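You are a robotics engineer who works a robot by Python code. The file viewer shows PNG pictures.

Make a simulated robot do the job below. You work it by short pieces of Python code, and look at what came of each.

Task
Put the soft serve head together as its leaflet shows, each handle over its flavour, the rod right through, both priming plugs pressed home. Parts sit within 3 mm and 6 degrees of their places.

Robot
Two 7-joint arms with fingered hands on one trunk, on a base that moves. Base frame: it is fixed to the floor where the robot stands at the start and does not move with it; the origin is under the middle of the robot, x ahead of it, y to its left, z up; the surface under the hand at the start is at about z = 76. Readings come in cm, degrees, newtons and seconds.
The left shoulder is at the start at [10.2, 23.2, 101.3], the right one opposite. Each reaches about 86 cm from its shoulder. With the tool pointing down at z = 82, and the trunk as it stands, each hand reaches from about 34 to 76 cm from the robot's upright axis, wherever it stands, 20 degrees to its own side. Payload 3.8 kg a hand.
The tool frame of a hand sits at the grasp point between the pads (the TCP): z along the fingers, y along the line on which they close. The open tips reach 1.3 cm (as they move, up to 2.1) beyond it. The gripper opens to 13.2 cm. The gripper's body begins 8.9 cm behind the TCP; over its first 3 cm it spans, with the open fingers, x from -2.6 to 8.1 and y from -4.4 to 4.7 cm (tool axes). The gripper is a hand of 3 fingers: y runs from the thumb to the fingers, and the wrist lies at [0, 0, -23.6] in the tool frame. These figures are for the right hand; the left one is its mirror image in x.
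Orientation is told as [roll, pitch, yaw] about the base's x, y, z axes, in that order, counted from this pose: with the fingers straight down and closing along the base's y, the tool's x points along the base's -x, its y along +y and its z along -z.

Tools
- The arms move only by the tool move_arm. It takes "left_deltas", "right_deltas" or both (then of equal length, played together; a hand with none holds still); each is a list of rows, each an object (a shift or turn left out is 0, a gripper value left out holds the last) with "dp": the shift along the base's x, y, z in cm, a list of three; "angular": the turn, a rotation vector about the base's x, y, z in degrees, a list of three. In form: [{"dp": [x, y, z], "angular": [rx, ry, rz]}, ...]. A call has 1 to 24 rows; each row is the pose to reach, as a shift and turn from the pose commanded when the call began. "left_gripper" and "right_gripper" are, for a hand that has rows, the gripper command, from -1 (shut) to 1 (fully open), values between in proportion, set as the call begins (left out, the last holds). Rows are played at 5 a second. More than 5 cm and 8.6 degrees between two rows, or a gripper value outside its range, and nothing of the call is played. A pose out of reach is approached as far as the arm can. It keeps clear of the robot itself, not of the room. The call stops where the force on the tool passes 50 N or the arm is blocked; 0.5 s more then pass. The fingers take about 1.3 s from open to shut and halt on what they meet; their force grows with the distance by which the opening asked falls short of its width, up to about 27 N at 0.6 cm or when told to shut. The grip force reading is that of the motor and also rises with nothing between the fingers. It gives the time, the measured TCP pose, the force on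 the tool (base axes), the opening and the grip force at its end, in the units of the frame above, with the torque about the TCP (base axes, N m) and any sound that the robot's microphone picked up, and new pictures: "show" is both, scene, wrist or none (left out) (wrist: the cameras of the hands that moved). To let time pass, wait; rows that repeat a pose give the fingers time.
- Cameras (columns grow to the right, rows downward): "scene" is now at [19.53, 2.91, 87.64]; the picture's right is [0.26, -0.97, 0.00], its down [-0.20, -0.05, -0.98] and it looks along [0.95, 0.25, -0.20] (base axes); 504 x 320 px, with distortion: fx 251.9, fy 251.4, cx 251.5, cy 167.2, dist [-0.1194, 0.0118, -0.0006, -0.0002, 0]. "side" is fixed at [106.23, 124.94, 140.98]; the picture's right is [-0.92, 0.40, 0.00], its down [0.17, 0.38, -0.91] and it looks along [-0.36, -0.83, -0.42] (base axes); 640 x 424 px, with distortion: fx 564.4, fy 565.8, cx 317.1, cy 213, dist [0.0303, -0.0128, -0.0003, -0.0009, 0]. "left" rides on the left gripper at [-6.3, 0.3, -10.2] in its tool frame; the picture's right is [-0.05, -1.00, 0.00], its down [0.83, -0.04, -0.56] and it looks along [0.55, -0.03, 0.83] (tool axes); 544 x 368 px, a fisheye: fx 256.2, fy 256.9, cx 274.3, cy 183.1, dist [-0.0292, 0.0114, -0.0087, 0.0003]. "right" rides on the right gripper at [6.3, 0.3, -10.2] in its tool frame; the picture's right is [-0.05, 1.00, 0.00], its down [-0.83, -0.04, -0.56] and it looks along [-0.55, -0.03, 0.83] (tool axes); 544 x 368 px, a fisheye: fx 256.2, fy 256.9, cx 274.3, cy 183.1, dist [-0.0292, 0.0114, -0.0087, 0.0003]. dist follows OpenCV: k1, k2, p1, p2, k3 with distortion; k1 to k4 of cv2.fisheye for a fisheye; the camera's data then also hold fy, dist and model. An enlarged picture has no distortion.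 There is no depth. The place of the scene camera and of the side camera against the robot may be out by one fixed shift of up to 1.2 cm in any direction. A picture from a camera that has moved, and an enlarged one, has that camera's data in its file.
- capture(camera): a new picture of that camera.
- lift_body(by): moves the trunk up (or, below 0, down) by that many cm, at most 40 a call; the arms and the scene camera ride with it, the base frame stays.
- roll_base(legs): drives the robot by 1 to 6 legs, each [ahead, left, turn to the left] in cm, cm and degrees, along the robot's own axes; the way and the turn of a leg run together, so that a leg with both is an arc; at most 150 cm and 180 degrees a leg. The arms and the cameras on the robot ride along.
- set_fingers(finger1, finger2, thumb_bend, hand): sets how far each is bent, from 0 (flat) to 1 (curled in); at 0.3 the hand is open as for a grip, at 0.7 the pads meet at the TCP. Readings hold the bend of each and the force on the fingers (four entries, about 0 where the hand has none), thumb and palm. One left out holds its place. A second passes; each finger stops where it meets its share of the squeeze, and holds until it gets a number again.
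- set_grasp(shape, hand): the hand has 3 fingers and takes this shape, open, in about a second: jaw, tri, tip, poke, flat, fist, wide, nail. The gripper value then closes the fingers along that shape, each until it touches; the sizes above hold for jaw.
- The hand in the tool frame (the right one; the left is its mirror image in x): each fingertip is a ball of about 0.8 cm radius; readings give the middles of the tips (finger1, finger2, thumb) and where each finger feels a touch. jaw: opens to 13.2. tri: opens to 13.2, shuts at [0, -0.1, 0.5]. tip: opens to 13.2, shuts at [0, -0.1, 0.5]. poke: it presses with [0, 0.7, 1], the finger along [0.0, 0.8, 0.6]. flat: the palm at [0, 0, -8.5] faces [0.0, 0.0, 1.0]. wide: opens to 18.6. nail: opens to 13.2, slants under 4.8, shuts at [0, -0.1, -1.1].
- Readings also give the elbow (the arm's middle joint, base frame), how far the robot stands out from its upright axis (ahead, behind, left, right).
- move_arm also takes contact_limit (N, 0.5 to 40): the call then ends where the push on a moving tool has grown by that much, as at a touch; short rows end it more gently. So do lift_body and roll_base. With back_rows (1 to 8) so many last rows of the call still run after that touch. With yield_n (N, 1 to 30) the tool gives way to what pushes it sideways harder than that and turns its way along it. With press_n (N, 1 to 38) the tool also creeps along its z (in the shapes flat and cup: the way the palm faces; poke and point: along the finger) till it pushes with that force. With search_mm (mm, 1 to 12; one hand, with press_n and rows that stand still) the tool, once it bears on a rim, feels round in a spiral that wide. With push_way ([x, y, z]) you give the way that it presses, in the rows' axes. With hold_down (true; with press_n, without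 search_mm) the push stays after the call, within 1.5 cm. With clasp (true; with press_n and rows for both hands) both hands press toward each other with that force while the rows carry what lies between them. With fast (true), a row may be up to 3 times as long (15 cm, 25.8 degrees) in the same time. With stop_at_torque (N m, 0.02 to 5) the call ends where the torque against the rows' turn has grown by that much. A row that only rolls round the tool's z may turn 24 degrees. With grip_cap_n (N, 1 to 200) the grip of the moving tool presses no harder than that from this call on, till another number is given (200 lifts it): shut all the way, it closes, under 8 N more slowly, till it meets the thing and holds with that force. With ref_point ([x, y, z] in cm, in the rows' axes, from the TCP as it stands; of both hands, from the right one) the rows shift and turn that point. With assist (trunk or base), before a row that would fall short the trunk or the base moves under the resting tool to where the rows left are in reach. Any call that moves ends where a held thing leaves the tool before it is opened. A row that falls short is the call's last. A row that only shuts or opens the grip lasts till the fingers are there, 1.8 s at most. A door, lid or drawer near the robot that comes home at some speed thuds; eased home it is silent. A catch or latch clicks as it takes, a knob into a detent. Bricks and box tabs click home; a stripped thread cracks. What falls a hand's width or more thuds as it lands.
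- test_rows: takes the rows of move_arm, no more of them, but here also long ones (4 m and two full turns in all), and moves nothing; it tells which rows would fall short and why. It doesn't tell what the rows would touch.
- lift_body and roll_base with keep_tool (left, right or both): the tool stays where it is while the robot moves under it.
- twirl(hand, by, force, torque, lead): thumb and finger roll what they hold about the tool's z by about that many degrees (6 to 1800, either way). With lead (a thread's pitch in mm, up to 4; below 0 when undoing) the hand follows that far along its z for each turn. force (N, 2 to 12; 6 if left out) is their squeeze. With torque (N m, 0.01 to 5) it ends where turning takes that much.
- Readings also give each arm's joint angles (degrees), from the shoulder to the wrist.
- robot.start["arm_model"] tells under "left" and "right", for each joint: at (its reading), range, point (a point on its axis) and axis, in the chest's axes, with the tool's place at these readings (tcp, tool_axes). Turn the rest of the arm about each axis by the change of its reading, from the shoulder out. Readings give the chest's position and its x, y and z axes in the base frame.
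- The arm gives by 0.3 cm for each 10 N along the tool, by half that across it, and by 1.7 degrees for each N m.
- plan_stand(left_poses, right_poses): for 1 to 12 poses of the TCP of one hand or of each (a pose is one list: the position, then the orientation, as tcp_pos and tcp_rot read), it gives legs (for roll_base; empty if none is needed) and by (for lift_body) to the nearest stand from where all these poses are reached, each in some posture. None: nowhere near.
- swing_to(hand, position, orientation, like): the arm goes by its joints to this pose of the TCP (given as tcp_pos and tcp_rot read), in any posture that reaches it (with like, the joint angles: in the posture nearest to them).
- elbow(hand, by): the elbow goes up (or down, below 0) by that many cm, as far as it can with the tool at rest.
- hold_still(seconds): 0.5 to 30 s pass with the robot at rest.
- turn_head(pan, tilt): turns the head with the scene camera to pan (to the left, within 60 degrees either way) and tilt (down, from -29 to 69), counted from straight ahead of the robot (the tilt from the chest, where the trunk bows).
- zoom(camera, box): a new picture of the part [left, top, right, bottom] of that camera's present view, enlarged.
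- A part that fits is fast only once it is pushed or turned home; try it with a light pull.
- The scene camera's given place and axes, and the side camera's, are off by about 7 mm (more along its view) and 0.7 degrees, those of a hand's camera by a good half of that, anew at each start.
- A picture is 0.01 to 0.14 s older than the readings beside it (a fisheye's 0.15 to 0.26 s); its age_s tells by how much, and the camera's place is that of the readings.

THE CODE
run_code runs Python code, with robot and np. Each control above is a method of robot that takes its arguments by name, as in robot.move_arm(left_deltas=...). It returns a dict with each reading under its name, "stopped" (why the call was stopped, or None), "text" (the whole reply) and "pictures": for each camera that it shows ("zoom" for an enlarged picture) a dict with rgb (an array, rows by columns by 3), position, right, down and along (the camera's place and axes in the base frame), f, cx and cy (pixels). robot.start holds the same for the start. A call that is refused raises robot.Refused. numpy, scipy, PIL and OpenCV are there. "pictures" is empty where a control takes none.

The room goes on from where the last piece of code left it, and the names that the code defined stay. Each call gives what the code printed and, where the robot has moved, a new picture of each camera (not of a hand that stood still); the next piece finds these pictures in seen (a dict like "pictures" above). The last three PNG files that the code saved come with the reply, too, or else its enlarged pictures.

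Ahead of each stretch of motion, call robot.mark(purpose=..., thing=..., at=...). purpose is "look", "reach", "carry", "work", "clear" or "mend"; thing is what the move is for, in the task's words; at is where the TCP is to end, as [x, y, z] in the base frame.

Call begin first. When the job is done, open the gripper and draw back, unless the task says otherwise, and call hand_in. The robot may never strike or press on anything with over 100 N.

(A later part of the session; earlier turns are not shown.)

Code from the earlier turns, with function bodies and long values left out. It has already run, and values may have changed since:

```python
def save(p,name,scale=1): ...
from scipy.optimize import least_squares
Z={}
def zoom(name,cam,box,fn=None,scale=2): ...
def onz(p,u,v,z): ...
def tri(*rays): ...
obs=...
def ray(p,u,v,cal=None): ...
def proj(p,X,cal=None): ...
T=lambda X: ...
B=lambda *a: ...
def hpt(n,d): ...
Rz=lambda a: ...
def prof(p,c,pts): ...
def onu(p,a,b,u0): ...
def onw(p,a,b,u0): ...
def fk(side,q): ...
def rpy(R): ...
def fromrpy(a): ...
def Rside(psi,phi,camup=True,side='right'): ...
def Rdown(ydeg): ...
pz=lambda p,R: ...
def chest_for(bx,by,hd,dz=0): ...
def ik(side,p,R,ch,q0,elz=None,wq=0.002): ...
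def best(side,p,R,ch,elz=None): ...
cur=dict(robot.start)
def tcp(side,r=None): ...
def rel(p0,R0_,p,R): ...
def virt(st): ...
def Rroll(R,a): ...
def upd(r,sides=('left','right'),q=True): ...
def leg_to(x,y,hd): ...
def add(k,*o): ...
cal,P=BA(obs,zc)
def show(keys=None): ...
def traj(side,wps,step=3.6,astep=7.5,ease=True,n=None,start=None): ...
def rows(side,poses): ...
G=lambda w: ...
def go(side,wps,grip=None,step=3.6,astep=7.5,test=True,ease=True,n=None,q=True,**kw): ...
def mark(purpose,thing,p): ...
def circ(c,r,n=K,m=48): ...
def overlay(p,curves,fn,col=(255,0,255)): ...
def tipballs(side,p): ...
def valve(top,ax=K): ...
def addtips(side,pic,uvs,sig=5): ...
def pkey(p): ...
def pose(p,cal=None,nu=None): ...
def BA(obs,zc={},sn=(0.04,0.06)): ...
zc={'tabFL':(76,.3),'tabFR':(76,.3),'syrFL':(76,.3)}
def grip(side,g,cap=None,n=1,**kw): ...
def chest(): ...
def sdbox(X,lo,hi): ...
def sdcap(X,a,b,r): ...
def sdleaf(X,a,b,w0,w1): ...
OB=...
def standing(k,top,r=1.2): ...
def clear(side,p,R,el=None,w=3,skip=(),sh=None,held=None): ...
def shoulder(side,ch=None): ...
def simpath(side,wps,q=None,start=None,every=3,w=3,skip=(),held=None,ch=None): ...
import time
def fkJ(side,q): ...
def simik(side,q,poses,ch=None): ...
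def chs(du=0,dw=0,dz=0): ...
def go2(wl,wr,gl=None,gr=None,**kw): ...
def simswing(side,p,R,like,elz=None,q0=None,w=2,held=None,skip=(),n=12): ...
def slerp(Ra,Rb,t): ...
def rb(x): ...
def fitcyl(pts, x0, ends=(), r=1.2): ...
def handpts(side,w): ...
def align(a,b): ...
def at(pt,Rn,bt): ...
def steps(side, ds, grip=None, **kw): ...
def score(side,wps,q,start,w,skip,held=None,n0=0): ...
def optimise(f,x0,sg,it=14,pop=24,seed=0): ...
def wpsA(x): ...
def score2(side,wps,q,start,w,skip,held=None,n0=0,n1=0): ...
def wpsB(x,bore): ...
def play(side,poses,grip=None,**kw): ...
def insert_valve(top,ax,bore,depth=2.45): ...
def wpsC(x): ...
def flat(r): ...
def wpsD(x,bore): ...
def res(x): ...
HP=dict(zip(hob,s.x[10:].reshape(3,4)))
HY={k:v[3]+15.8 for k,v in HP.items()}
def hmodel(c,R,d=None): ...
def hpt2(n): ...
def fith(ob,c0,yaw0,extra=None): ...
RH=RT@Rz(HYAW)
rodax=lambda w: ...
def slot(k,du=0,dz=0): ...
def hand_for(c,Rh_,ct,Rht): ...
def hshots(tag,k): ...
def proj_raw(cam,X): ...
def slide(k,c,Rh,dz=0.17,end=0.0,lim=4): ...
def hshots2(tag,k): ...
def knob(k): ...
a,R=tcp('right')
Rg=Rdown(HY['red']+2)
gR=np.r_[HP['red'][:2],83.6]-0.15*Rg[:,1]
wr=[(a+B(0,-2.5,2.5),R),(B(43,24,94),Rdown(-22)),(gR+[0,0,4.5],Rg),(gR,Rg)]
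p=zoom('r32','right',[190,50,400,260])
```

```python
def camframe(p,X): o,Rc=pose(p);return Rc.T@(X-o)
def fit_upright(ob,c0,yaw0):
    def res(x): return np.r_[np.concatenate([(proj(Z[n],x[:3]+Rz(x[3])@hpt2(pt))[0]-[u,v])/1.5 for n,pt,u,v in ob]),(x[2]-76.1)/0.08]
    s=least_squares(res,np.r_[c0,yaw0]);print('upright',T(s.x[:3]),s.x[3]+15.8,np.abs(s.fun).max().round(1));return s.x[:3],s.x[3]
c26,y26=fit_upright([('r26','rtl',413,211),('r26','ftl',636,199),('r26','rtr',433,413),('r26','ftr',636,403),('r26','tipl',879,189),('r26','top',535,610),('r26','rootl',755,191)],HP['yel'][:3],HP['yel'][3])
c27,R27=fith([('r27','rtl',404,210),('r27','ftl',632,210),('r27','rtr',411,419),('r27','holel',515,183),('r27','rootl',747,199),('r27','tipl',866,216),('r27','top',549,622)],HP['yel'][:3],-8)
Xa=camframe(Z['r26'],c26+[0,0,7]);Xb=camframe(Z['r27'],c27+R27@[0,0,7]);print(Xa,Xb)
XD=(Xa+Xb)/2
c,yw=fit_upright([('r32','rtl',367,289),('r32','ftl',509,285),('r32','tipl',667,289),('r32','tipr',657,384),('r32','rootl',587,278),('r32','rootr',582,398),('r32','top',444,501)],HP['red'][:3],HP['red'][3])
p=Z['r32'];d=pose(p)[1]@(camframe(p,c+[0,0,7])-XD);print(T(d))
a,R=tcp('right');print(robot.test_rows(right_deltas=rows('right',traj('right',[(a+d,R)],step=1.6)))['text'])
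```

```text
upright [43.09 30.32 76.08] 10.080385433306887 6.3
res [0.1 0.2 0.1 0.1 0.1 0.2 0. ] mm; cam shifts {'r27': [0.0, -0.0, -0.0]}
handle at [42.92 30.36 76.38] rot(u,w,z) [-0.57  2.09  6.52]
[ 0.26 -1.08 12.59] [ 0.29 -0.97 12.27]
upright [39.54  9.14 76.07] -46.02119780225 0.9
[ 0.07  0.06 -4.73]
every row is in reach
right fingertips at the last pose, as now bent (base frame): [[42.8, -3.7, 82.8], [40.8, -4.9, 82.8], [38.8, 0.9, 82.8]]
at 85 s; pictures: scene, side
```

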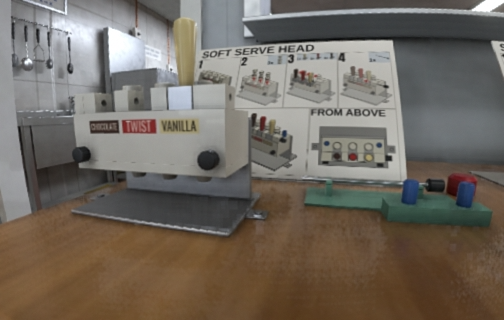

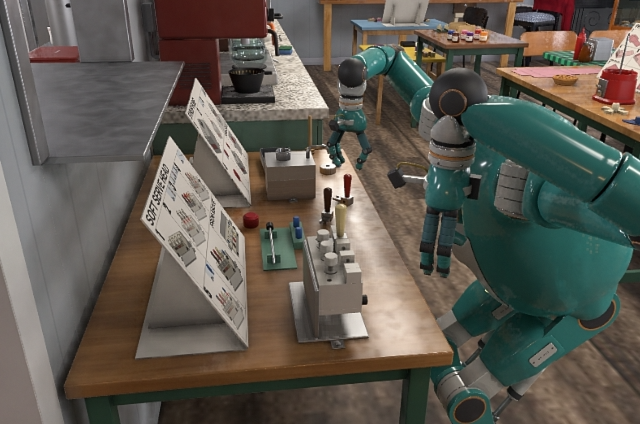

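```python
d[2]=-4.6;mark('reach','twist handle',a+d)
r=go('right',[(a+d,R)],step=1.5);time.sleep(.3)
p=zoom('r33','right',[190,80,370,260]);overlay(p,[],'a.png')
```

```text
t 86.2 stopped None
right T [39.29  9.45 83.54] rot [0.2, -0.3, -150.3] F [-0.58 -0.16 -0.1 ] tq [-0.01 -0.01 -0.02] w 4.48 gf 0.1 
   q [91.8, 110.3, -46.7, 145.0, 109.0, -84.0, 106.6] elbow [ 22.88 -15.44 109.31]
["right joints allow a turn about the tool's z of: [60.0, -270.0]"]
at 86 s; pictures: scene, right, side, a.png
```

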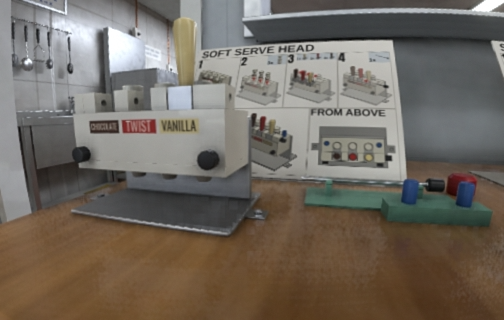

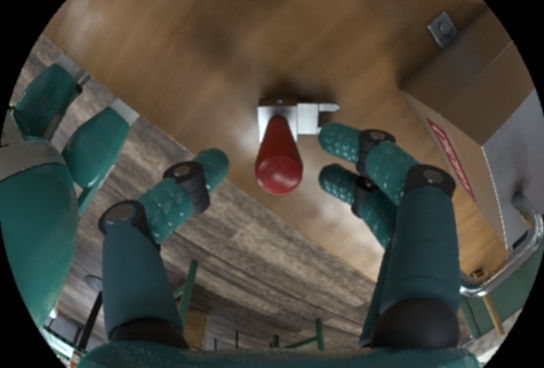

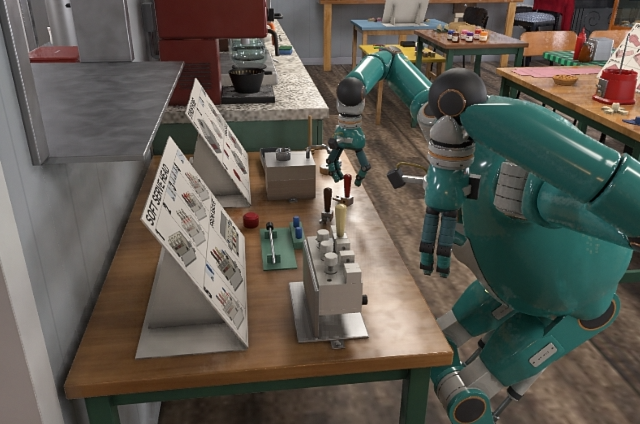

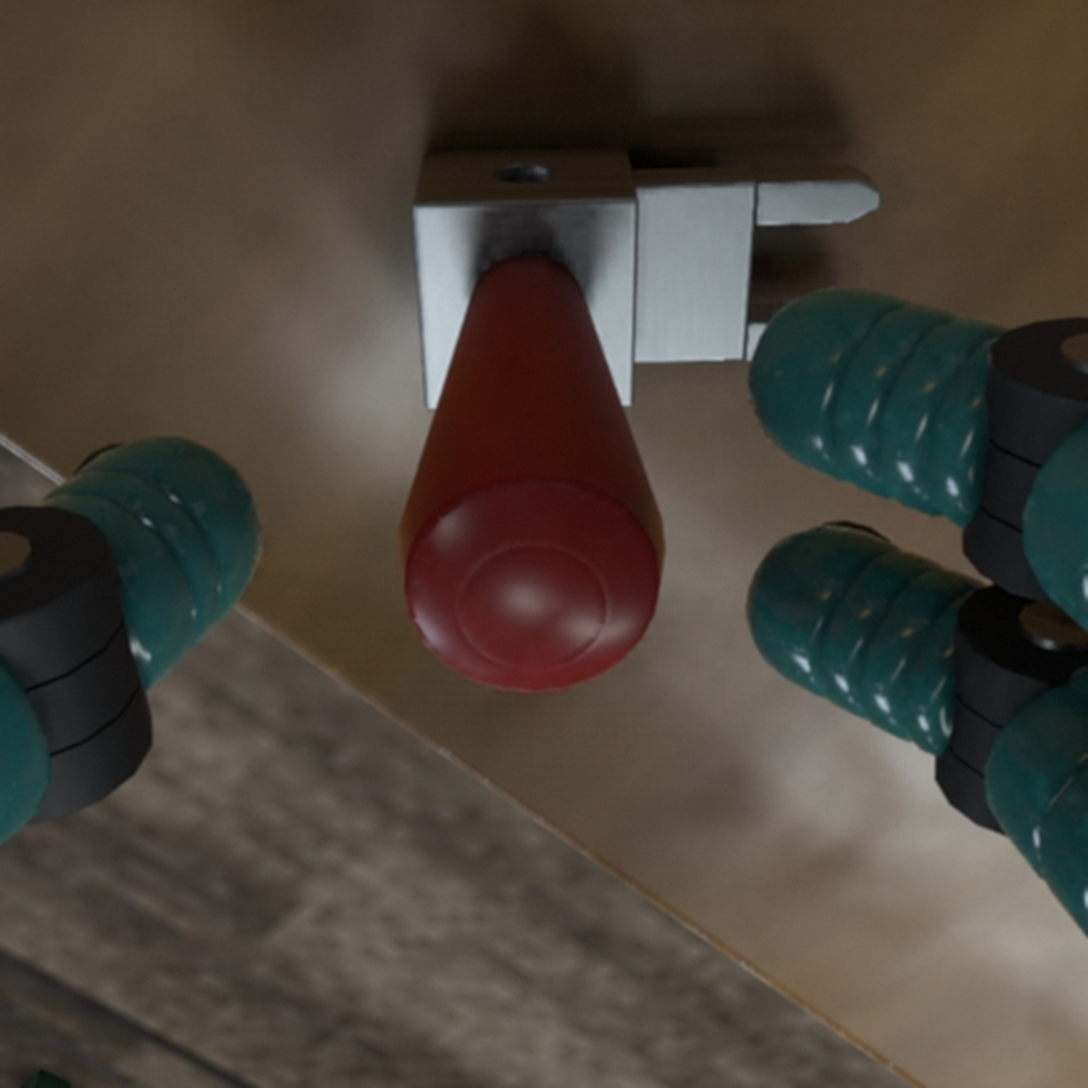

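```python
grip('right',G(0.85));time.sleep(.5)
p=zoom('r34','right',[190,80,370,260]);overlay(p,[],'a.png')
p=zoom('sd34','side',[320,160,380,220]);overlay(p,[],'b.png')
```

```text
t 87.7 stopped None
right T [39.26  9.42 83.53] rot [0.2, -0.3, -150.3] F [-0.32  0.01 -0.3 ] tq [ 0.02 -0.    0.01] w 1.59 gf 26.2 
   q [91.9, 110.4, -46.9, 145.0, 109.0, -83.9, 106.5] elbow [ 22.63 -15.07 109.37]
[[1.14, 1.5, 0.38], [-1.13, 1.47, 0.45], [0.0, -1.28, 0.17]] [11.2, 13.1, 0.1, 0.0, 22.5, 0.1]
["right joints allow a turn about the tool's z of: [60.0, -270.0]"]
at 88 s; pictures: scene, right, side, a.png, b.png
```

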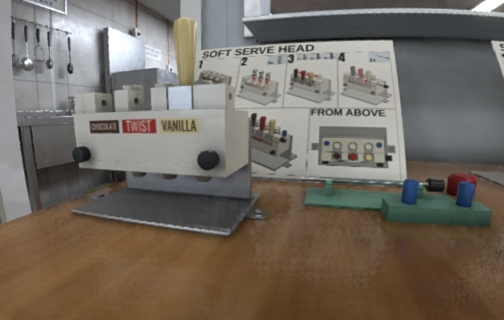

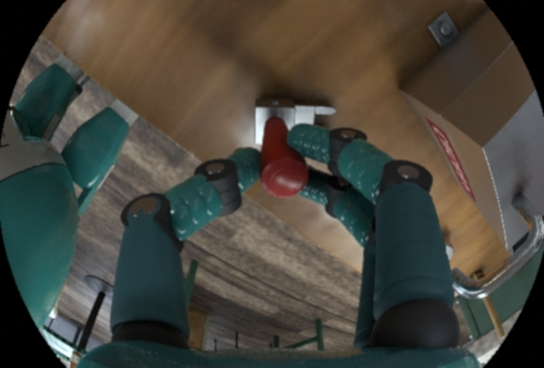

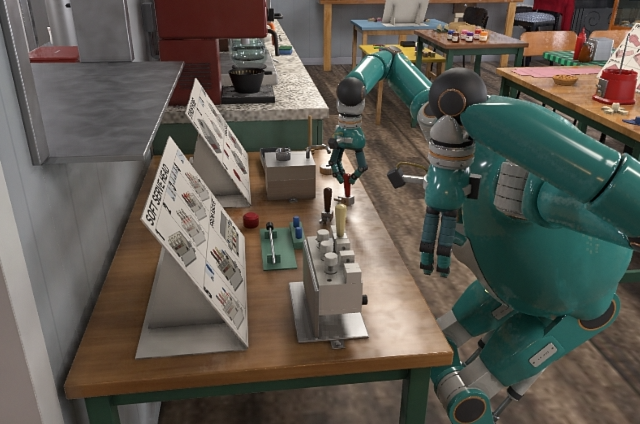

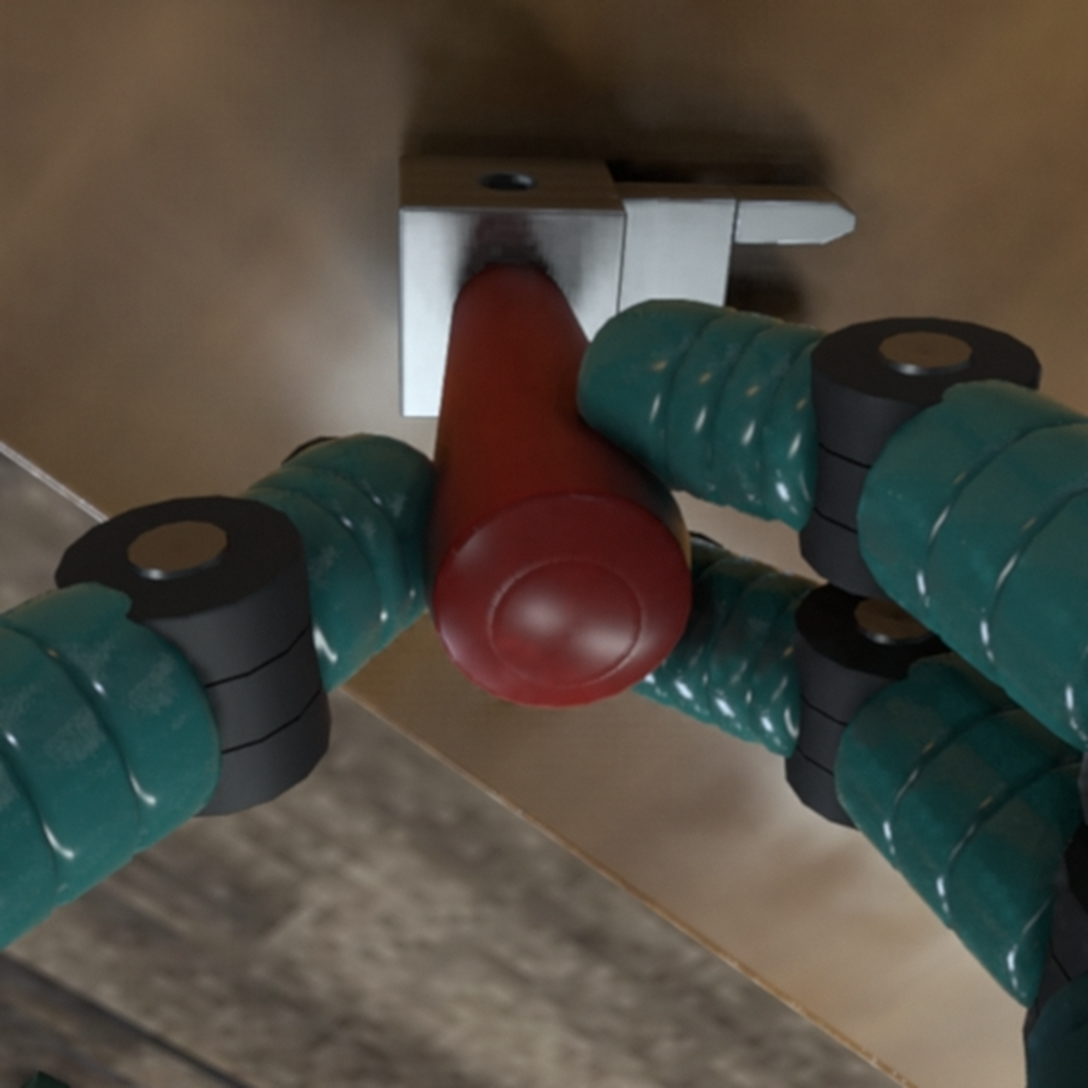

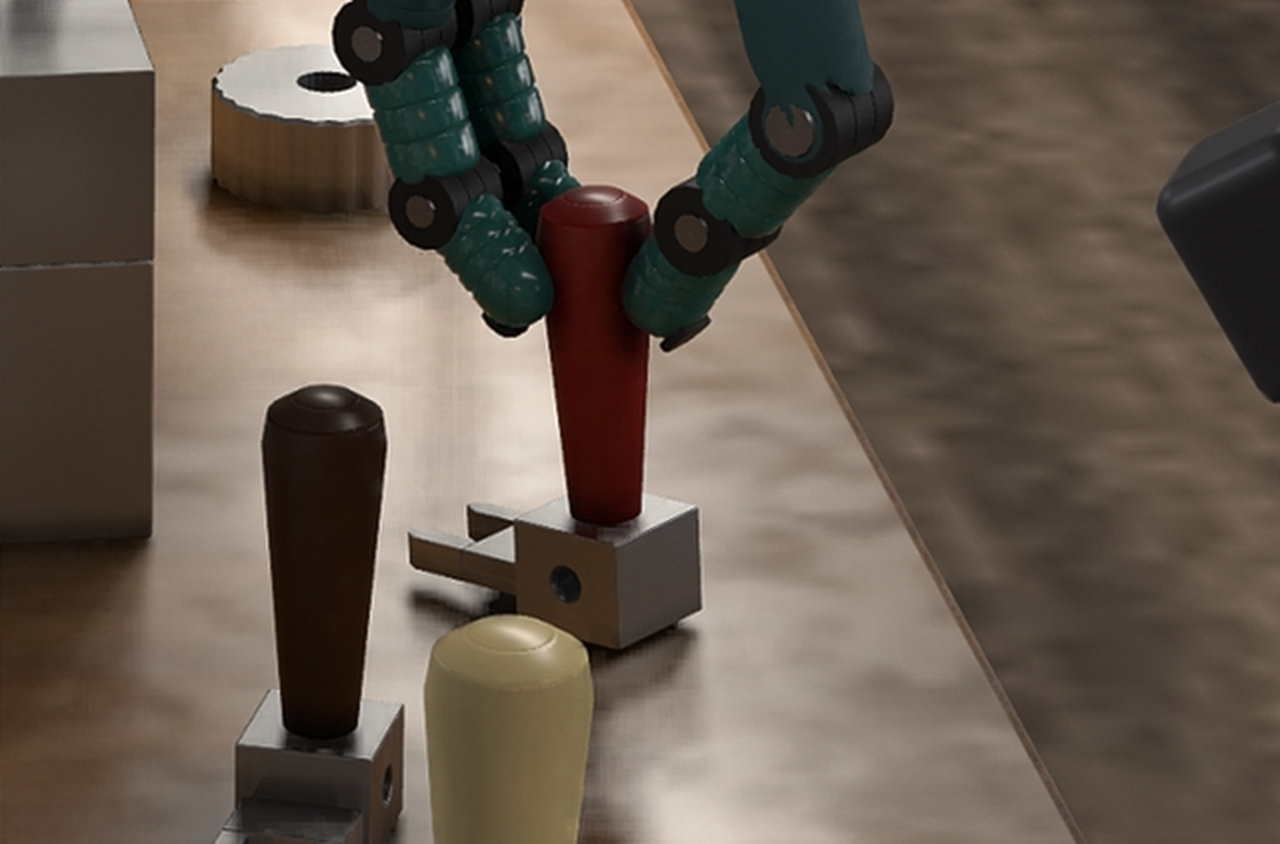

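```python
ob=[('r34','rtl',400,207),('r34','ftl',625,211),('r34','rtr',402,415),('r34','rbl',403,157),('r34','holel',508,181),('r34','rootl',737,201),('r34','tipl',854,221),('r34','top',566,622),
('sd34','rtl',615,546),('sd34','rtr',699,506),('sd34','ftl',514,521),('sd34','rbl',619,649),('sd34','rbr',702,608),('sd34','holel',566,584),('sd34','top',595,199)]
a,R=tcp('right');c,Rh=fith(ob,a-[0,0,7.3],-64);ct,Rht=R.T@(c-a),R.T@Rh;print(ct)
def heldpts(ct,Rht): return np.array([np.r_[ct+Rht@[x,y,z],r] for x,y,z,r in[(0,0,7.5,1.1),(0,0,4,1)]+[(x,y,z,.5) for x in(-.8,.8) for y in(-.8,.8) for z in(.5,1.6)]+[(x,y,.8,.35) for x in(2,3,3.95) for y in(-.85,.85)]])
heldH=heldpts(ct,Rht);OB.pop('red')
pe,Re=hand_for(slot('T',-6.2,0.2),RH,ct,Rht)
wp=[(a+B(-.1,.3,3),R),(B(38.8,17,93.5),slerp(R,Re,.25)),(B(40.5,45,96),slerp(R,Re,.95)),(pe+B(-.9,-3,.4),Re),(pe,Re)]
simpath('right',wp,w=1.5,held=heldH,every=2);print(len(traj('right',wp,3.2)))
print(robot.test_rows(right_deltas=rows('right',traj('right',wp,3.2)))['text'])
```

```text
res [0.2 0.1 0.  0.4 0.2 0.  0.  0.3 0.1 0.3 0.3 0.  0.3 0.1 0.1] mm; cam shifts {'r34': [0.09, -0.03, 0.04], 'sd34': [-0.09, 0.03, -0.04]}
handle at [39.21  9.47 76.25] rot(u,w,z) [  1.62   4.07 -50.08]
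[ 0.04 -0.09  7.28]
0 [39. 10. 85.] [102. 110. -53. 144. 112. -87. 107.] 0.0 el [ 23. -15. 110.] [('table', 2.0), ('pump', 4.8)]
2 [39. 13. 91.] [112. 100. -46. 141. 122. -98. 111.] 0.0 el [ 28. -14. 109.] [('brn', 6.3), ('pump', 7.7)]
4 [39. 19. 94.] [ 121.   82.  -46.  138.  124. -104.  120.] 0.0 el [ 37.  -9. 109.] [('brn', 3.3), ('table', 10.6)]
6 [39. 26. 95.] [ 128.   65.  -50.  134.  122. -105.  123.] 0.0 el [ 43.  -2. 110.] [('brn', 6.6), ('table', 11.6)]
8 [40. 33. 96.] [ 132.   51.  -54.  126.  117. -105.  121.] 0.0 el [ 46.   6. 111.] [('table', 12.2), ('plugs', 12.6)]
10 [40. 40. 96.] [ 136.   39.  -57.  116.  112. -105.  115.] 0.0 el [ 47.  13. 112.] [('body', 8.9), ('lug1', 9.0)]
12 [41. 47. 96.] [ 139.   27.  -60.  104.  107. -105.  107.] 0.0 el [ 47.  20. 112.] [('lug1', 2.8), ('body', 3.0)]
14 [42. 54. 96.] [ 142.   17.  -62.   88.  103. -103.  101.] 0.0 el [ 45.  26. 112.] [('lug2', 1.7), ('kV', 1.8)]
16 [43. 58. 95.] [ 144.   10.  -64.   77.  101. -103.   95.] 0.0 el [ 44.  29. 112.] [('lug2', 0.7), ('lug3', 0.7)]
19
every row is in reach
right fingertips at the last pose, as now bent (base frame): [[58.8, 45.3, 94.8], [58.3, 43.0, 94.7], [55.8, 44.7, 94.8]]
at 88 s; pictures: scene, side
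```

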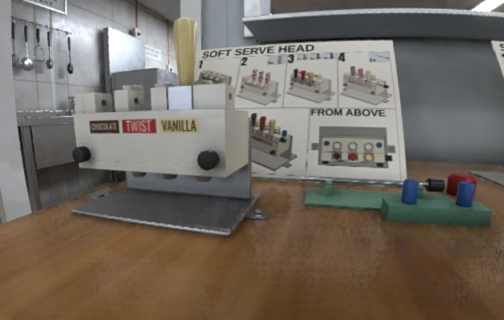

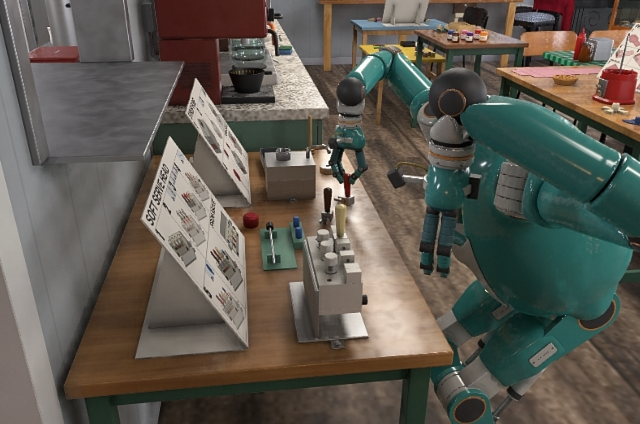

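```python
mark('carry','twist handle',hand_for(slot('T'),RH,ct,Rht)[0])
r=go('right',wp,step=2.9,test=False);time.sleep(.3)
hshots('35','T');print(cur['right_fingertips'],cur['right_finger forces'])
```

```text
t 92.4 stopped None
right T [42.74 58.32 95.09] rot [4.6, -0.5, -100.9] F [-0.14  0.48 -0.9 ] tq [-0.03  0.06 -0.03] w 1.6 gf 26.8 
   q [147.9, 11.7, -68.9, 77.1, 106.1, -98.5, 94.7] elbow [ 43.3   29.13 113.39]
["right joints allow a turn about the tool's z of: [90.0, -260.0]"]
[[1.26, 1.53, 0.36], [-1.24, 1.48, 0.45], [0.0, -1.28, 0.17]] [12.7, 14.4, 0.0, 0.0, 22.9, 0.1]
at 92 s; pictures: scene, right, side, a.png, b.png, c.png
```

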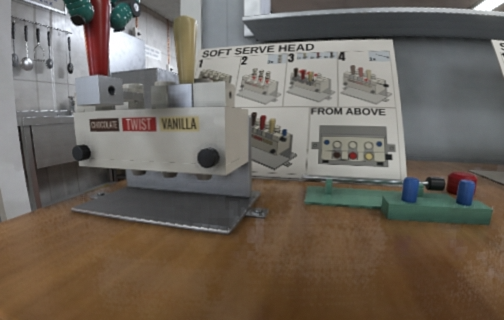

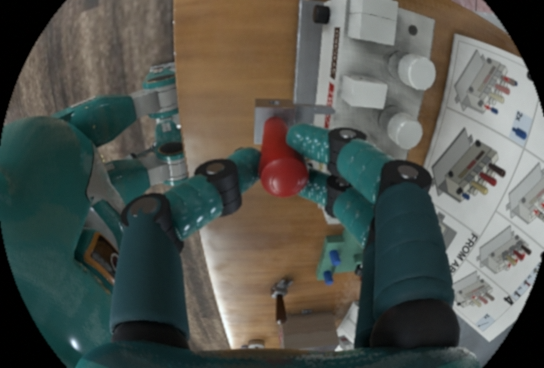

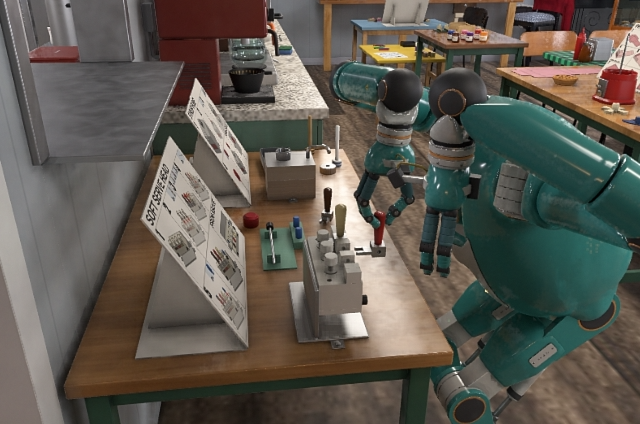

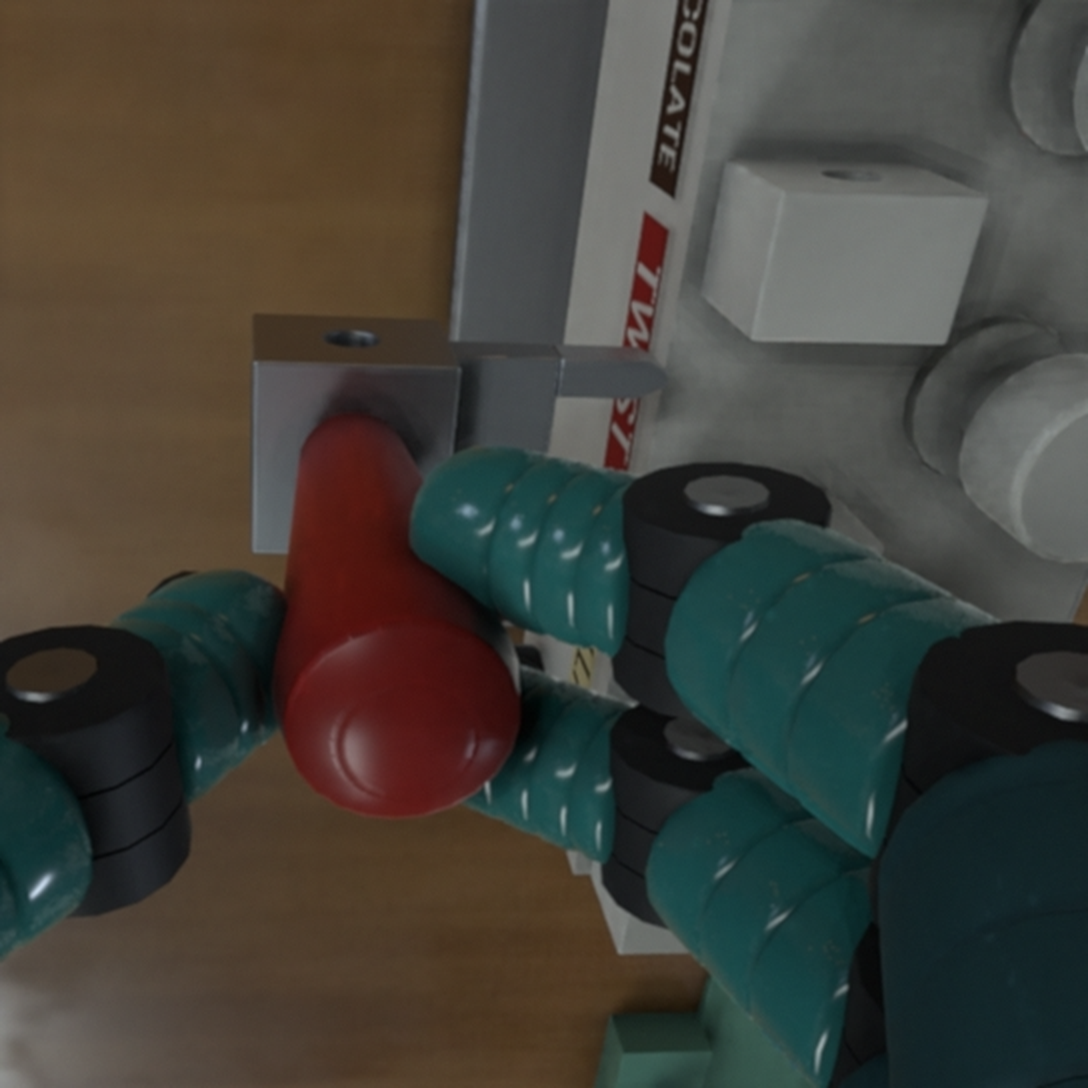

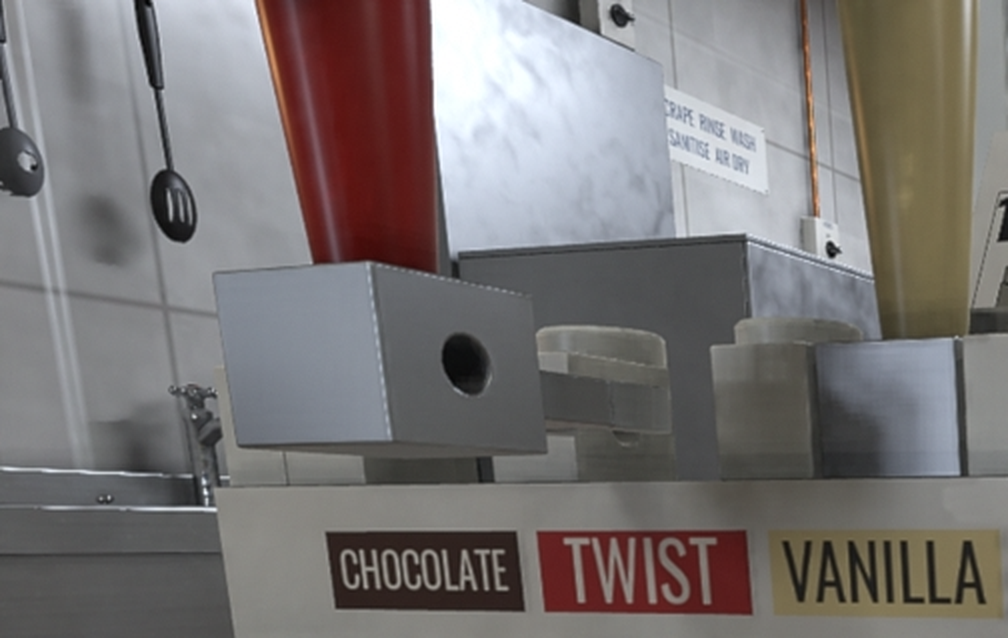

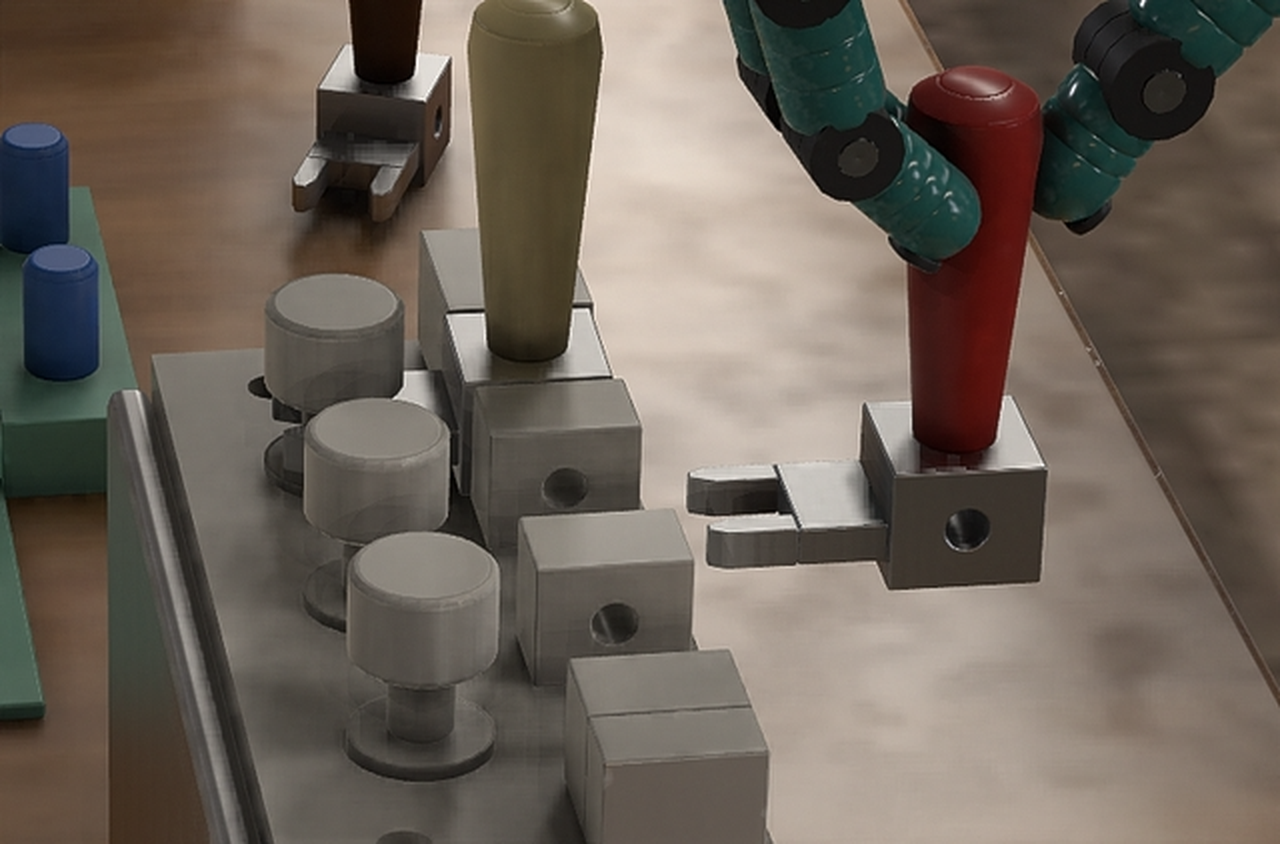

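```python
import inspect
print([k for k in obs if 'lug' in k])
for k,u,v in [('lug3TRF',751,340),('lug3TRR',945,345),('lug3TLF',782,194),('lug3TLR',987,197)]: add(k,('r35',u,v))
add('lug2TLF',('sc35',710,346));add('lug2TRF',('sc35',812,343))
BA(obs,zc)
ob=[('r35',)+t for t in [('rtl',252,361),('ftl',460,367),('rtr',252,551),('rbl',254,314),('holel',352,339),('rootl',558,360),('tipl',666,378),('top',403,740)]]+\
   [('sd35',)+t for t in [('ftr',863,404),('rtr',1012,397),('rtl',1047,470),('ftl',892,475),('fbl',889,589),('rbl',1041,582),('holel',967,530),('rootr',776,465),('rootl',799,530),('top',974,81)]]+\
   [('sc35',)+t for t in [('rtl',213,273),('rtr',371,261),('ftr',531,295),('rbl',237,446),('rbr',393,441),('holer',467,364)]]
a,R=tcp('right')
c,Rh=fith(ob,a-[0,0,7.2],-16)
print(T(slot('T')), (c-slot('T'))@RH, R.T@(c-a))
for k in sorted(P):
    if 'lug' in k: print(k,T(P[k]))
```

```text
['lugTRF', 'lugTRR', 'lug2TRR', 'lug3TRR', 'lug4TRR', 'lug1TLF', 'lug1TLR', 'lug2TRF', 'lug2TLF', 'lug2TLR', 'lug3TRF', 'lug3TLF', 'lug3TLR', 'lug4TRF', 'lug4TLF', 'lug4TLR']
{'scene': array([0.26, 0.92, 0.45, 0.48, 0.32, 0.17]), 'side': array([ 0.46,  0.61, -0.11, -0.47,  0.37, -0.14]), 'left': array([ 0.03, -0.45,  0.09,  0.13,  0.11,  0.  ]), 'right': array([ 0.18,  0.32, -0.08, -0.19, -0.66, -0.09])} rms 0.53
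res [0.3 0.3 0.2 0.1 0.1 0.2 0.1 0.  0.2 0.1 0.4 0.5 0.  0.4 0.1 0.3 0.2 0.6 0.1 0.1 0.1 0.2 0.1 0.2] mm; cam shifts {'r35': [0.0, -0.05, 0.07], 'sc35': [-0.02, 0.01, -0.01], 'sd35': [0.03, 0.03, -0.03]}
handle at [43.08 58.24 87.87] rot(u,w,z) [ 0.03  0.   -1.29]
[49.44 58.29 87.63] [-6.36 -0.1   0.24] [-0.05 -0.24  7.22]
lug1TLF [48.13 52.28 89.79]
lug1TLR [50.68 52.3  89.74]
lug2TLF [48.14 56.89 89.78]
lug2TLR [50.69 56.9  89.77]
lug2TRF [48.15 55.14 89.76]
lug2TRR [50.69 55.12 89.78]
lug3TLF [48.17 61.49 89.79]
lug3TLR [50.75 61.47 89.77]
lug3TRF [48.19 59.73 89.79]
lug3TRR [50.75 59.7  89.8 ]
lug4TLF [48.22 67.5  89.77]
lug4TLR [50.78 67.46 89.78]
lug4TRF [48.23 64.35 89.79]
lug4TRR [50.74 64.31 89.77]
lugTRF [48.12 49.16 89.79]
lugTRR [50.65 49.14 89.78]
at 92 s; pictures: none, as the robot has not moved
```

```python
r=slide('T',c,Rh,end=-0.1)
print(r['stopped'])
hshots2('36','T')
```

```text
t 95.6 stopped None
right T [48.97 58.35 94.93] rot [4.5, -0.5, -100.0] F [-0.04 -0.95 -1.1 ] tq [ 0.01 -0.04  0.02] w 1.57 gf 26.6 
   q [145.7, 10.8, -70.5, 65.6, 102.8, -99.2, 82.2] elbow [ 43.56  29.21 112.8 ]
[[1.26, 1.53, 0.36], [-1.12, 1.35, 0.44], [-0.04, -1.27, 0.24]] [12.7, 14.1, 0.1, 0.0, 22.1, 0.0]
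[]
None
at 96 s; pictures: scene, right, side, a.png, b.png, c.png
```

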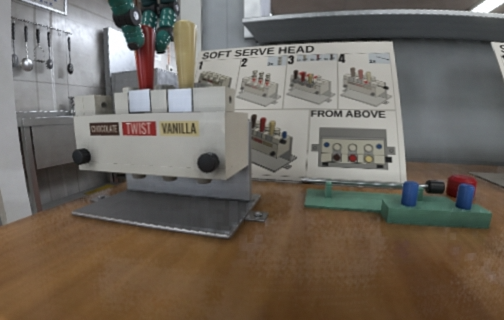

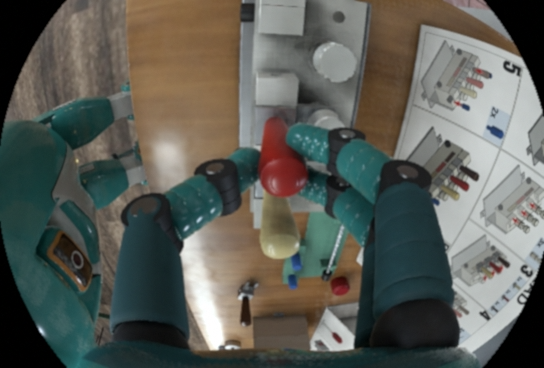

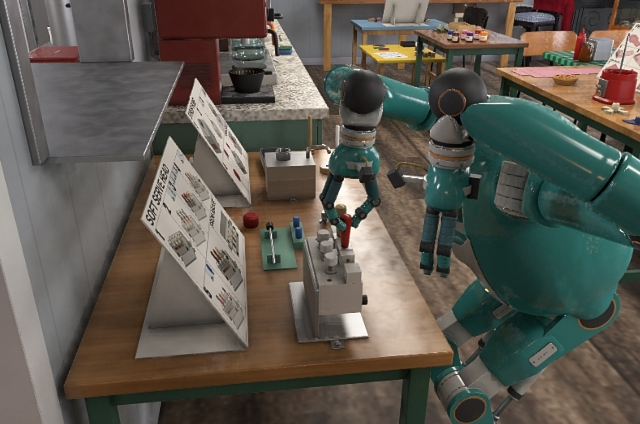

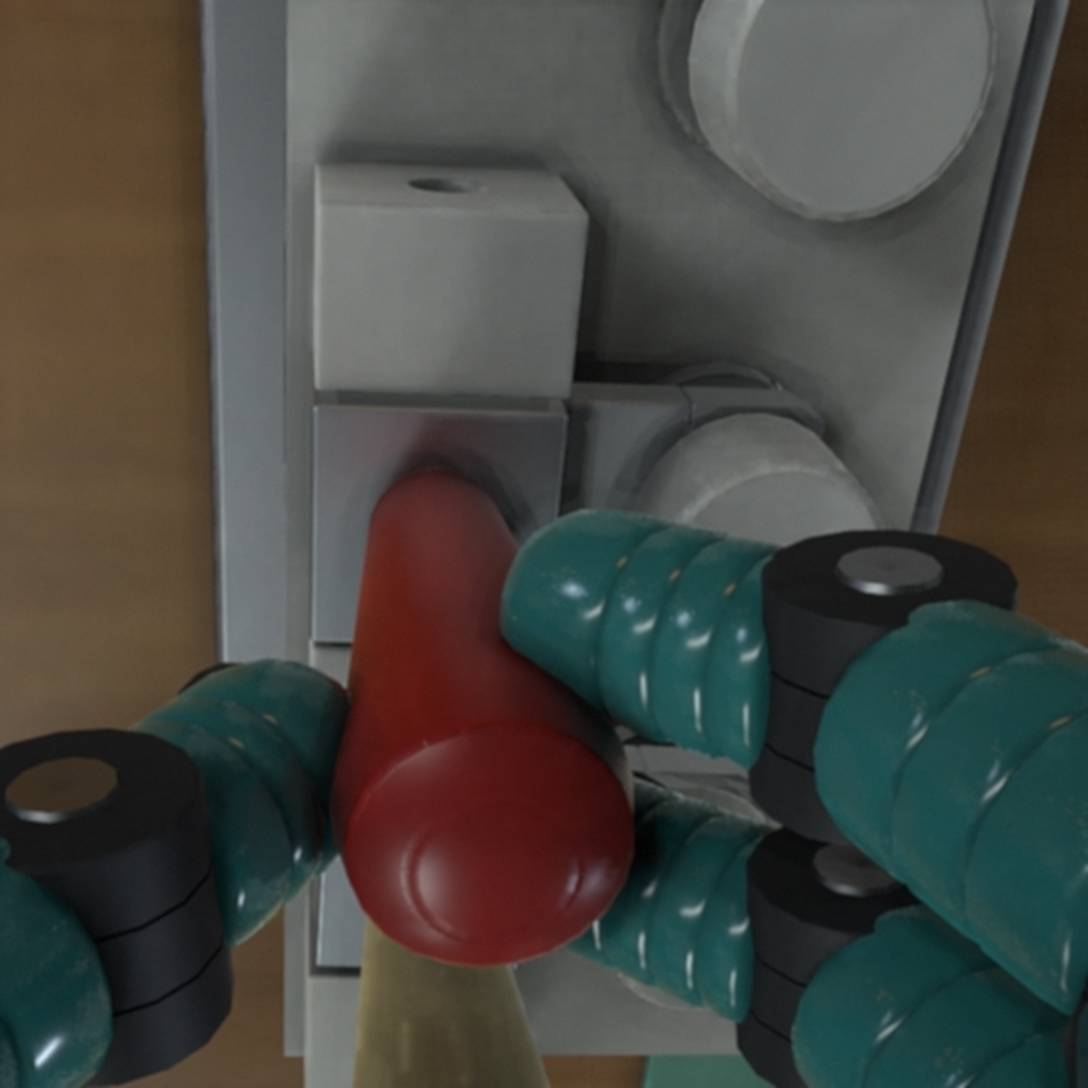

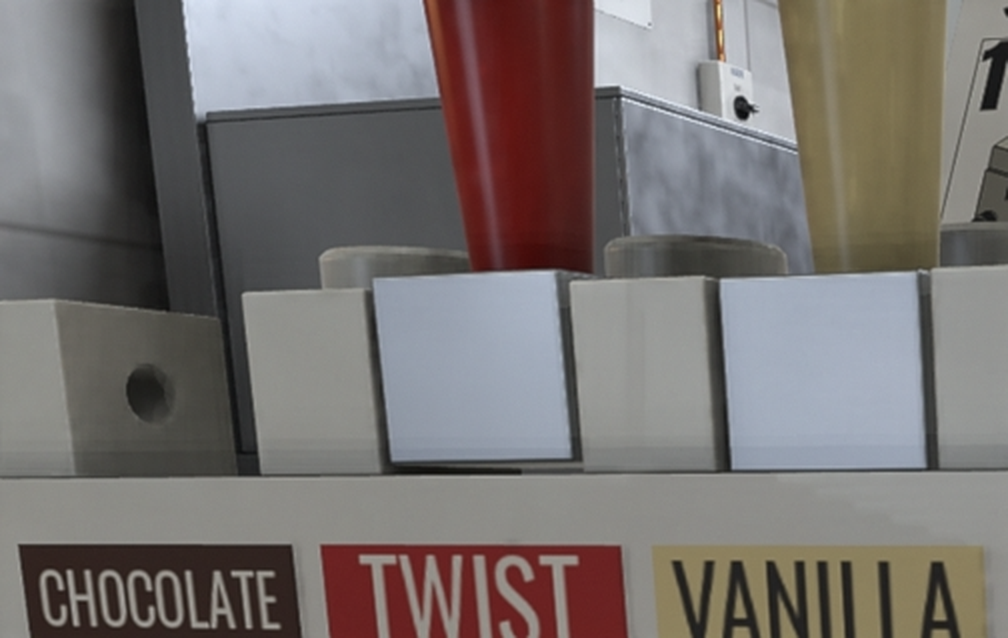

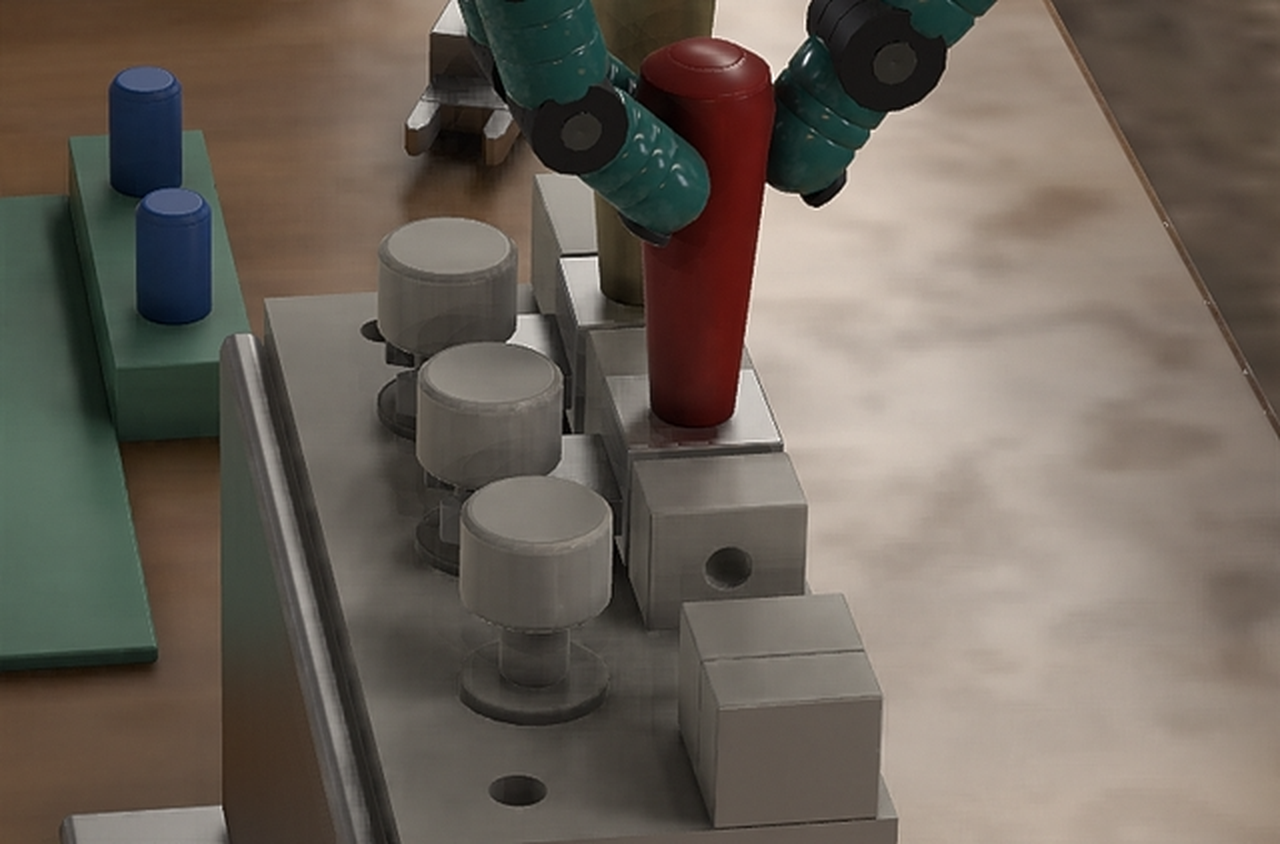

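```python
a,R=tcp('right')
mark('work','set the red handle down in its slot',a-[0,0,.15])
r=steps('right',[(0,0,-.08),(0,0,-.15)],contact_limit=4)
mark('clear','red handle',a-[0,0,.15])
r=grip('right',G(4.4))
time.sleep(.3)
hshots2('37','T')
```

```text
t 96.2 stopped None
right T [48.99 58.33 94.89] rot [4.5, -0.5, -100.0] F [-0.96 -1.   -0.8 ] tq [0.01 0.02 0.  ] w 1.57 gf 27.4 
   q [145.6, 10.8, -70.6, 65.7, 102.7, -99.2, 82.3] elbow [ 43.56  29.21 112.8 ]
[[1.26, 1.53, 0.36], [-1.12, 1.35, 0.44], [-0.04, -1.27, 0.24]] [12.8, 14.1, 0.1, 0.1, 22.1, 0.1]
[]
t 97.5 stopped None
right T [49.16 58.44 94.81] rot [4.5, -0.5, -100.0] F [0.33 0.3  0.4 ] tq [0.02 0.02 0.03] w 4.43 gf 0.0 
   q [145.5, 10.9, -70.6, 65.8, 102.7, -99.1, 82.3] elbow [ 43.56  29.21 112.8 ]
[[1.19, 3.01, 0.49], [-1.24, 3.0, 0.53], [0.04, -2.96, 0.38]] [0.0, 0.0, 0.0, 0.1, 0.1, 0.0]
["right joints allow a turn about the tool's z of: [90.0, -250.0]"]
at 98 s; pictures: scene, right, side, a.png, b.png, c.png
```

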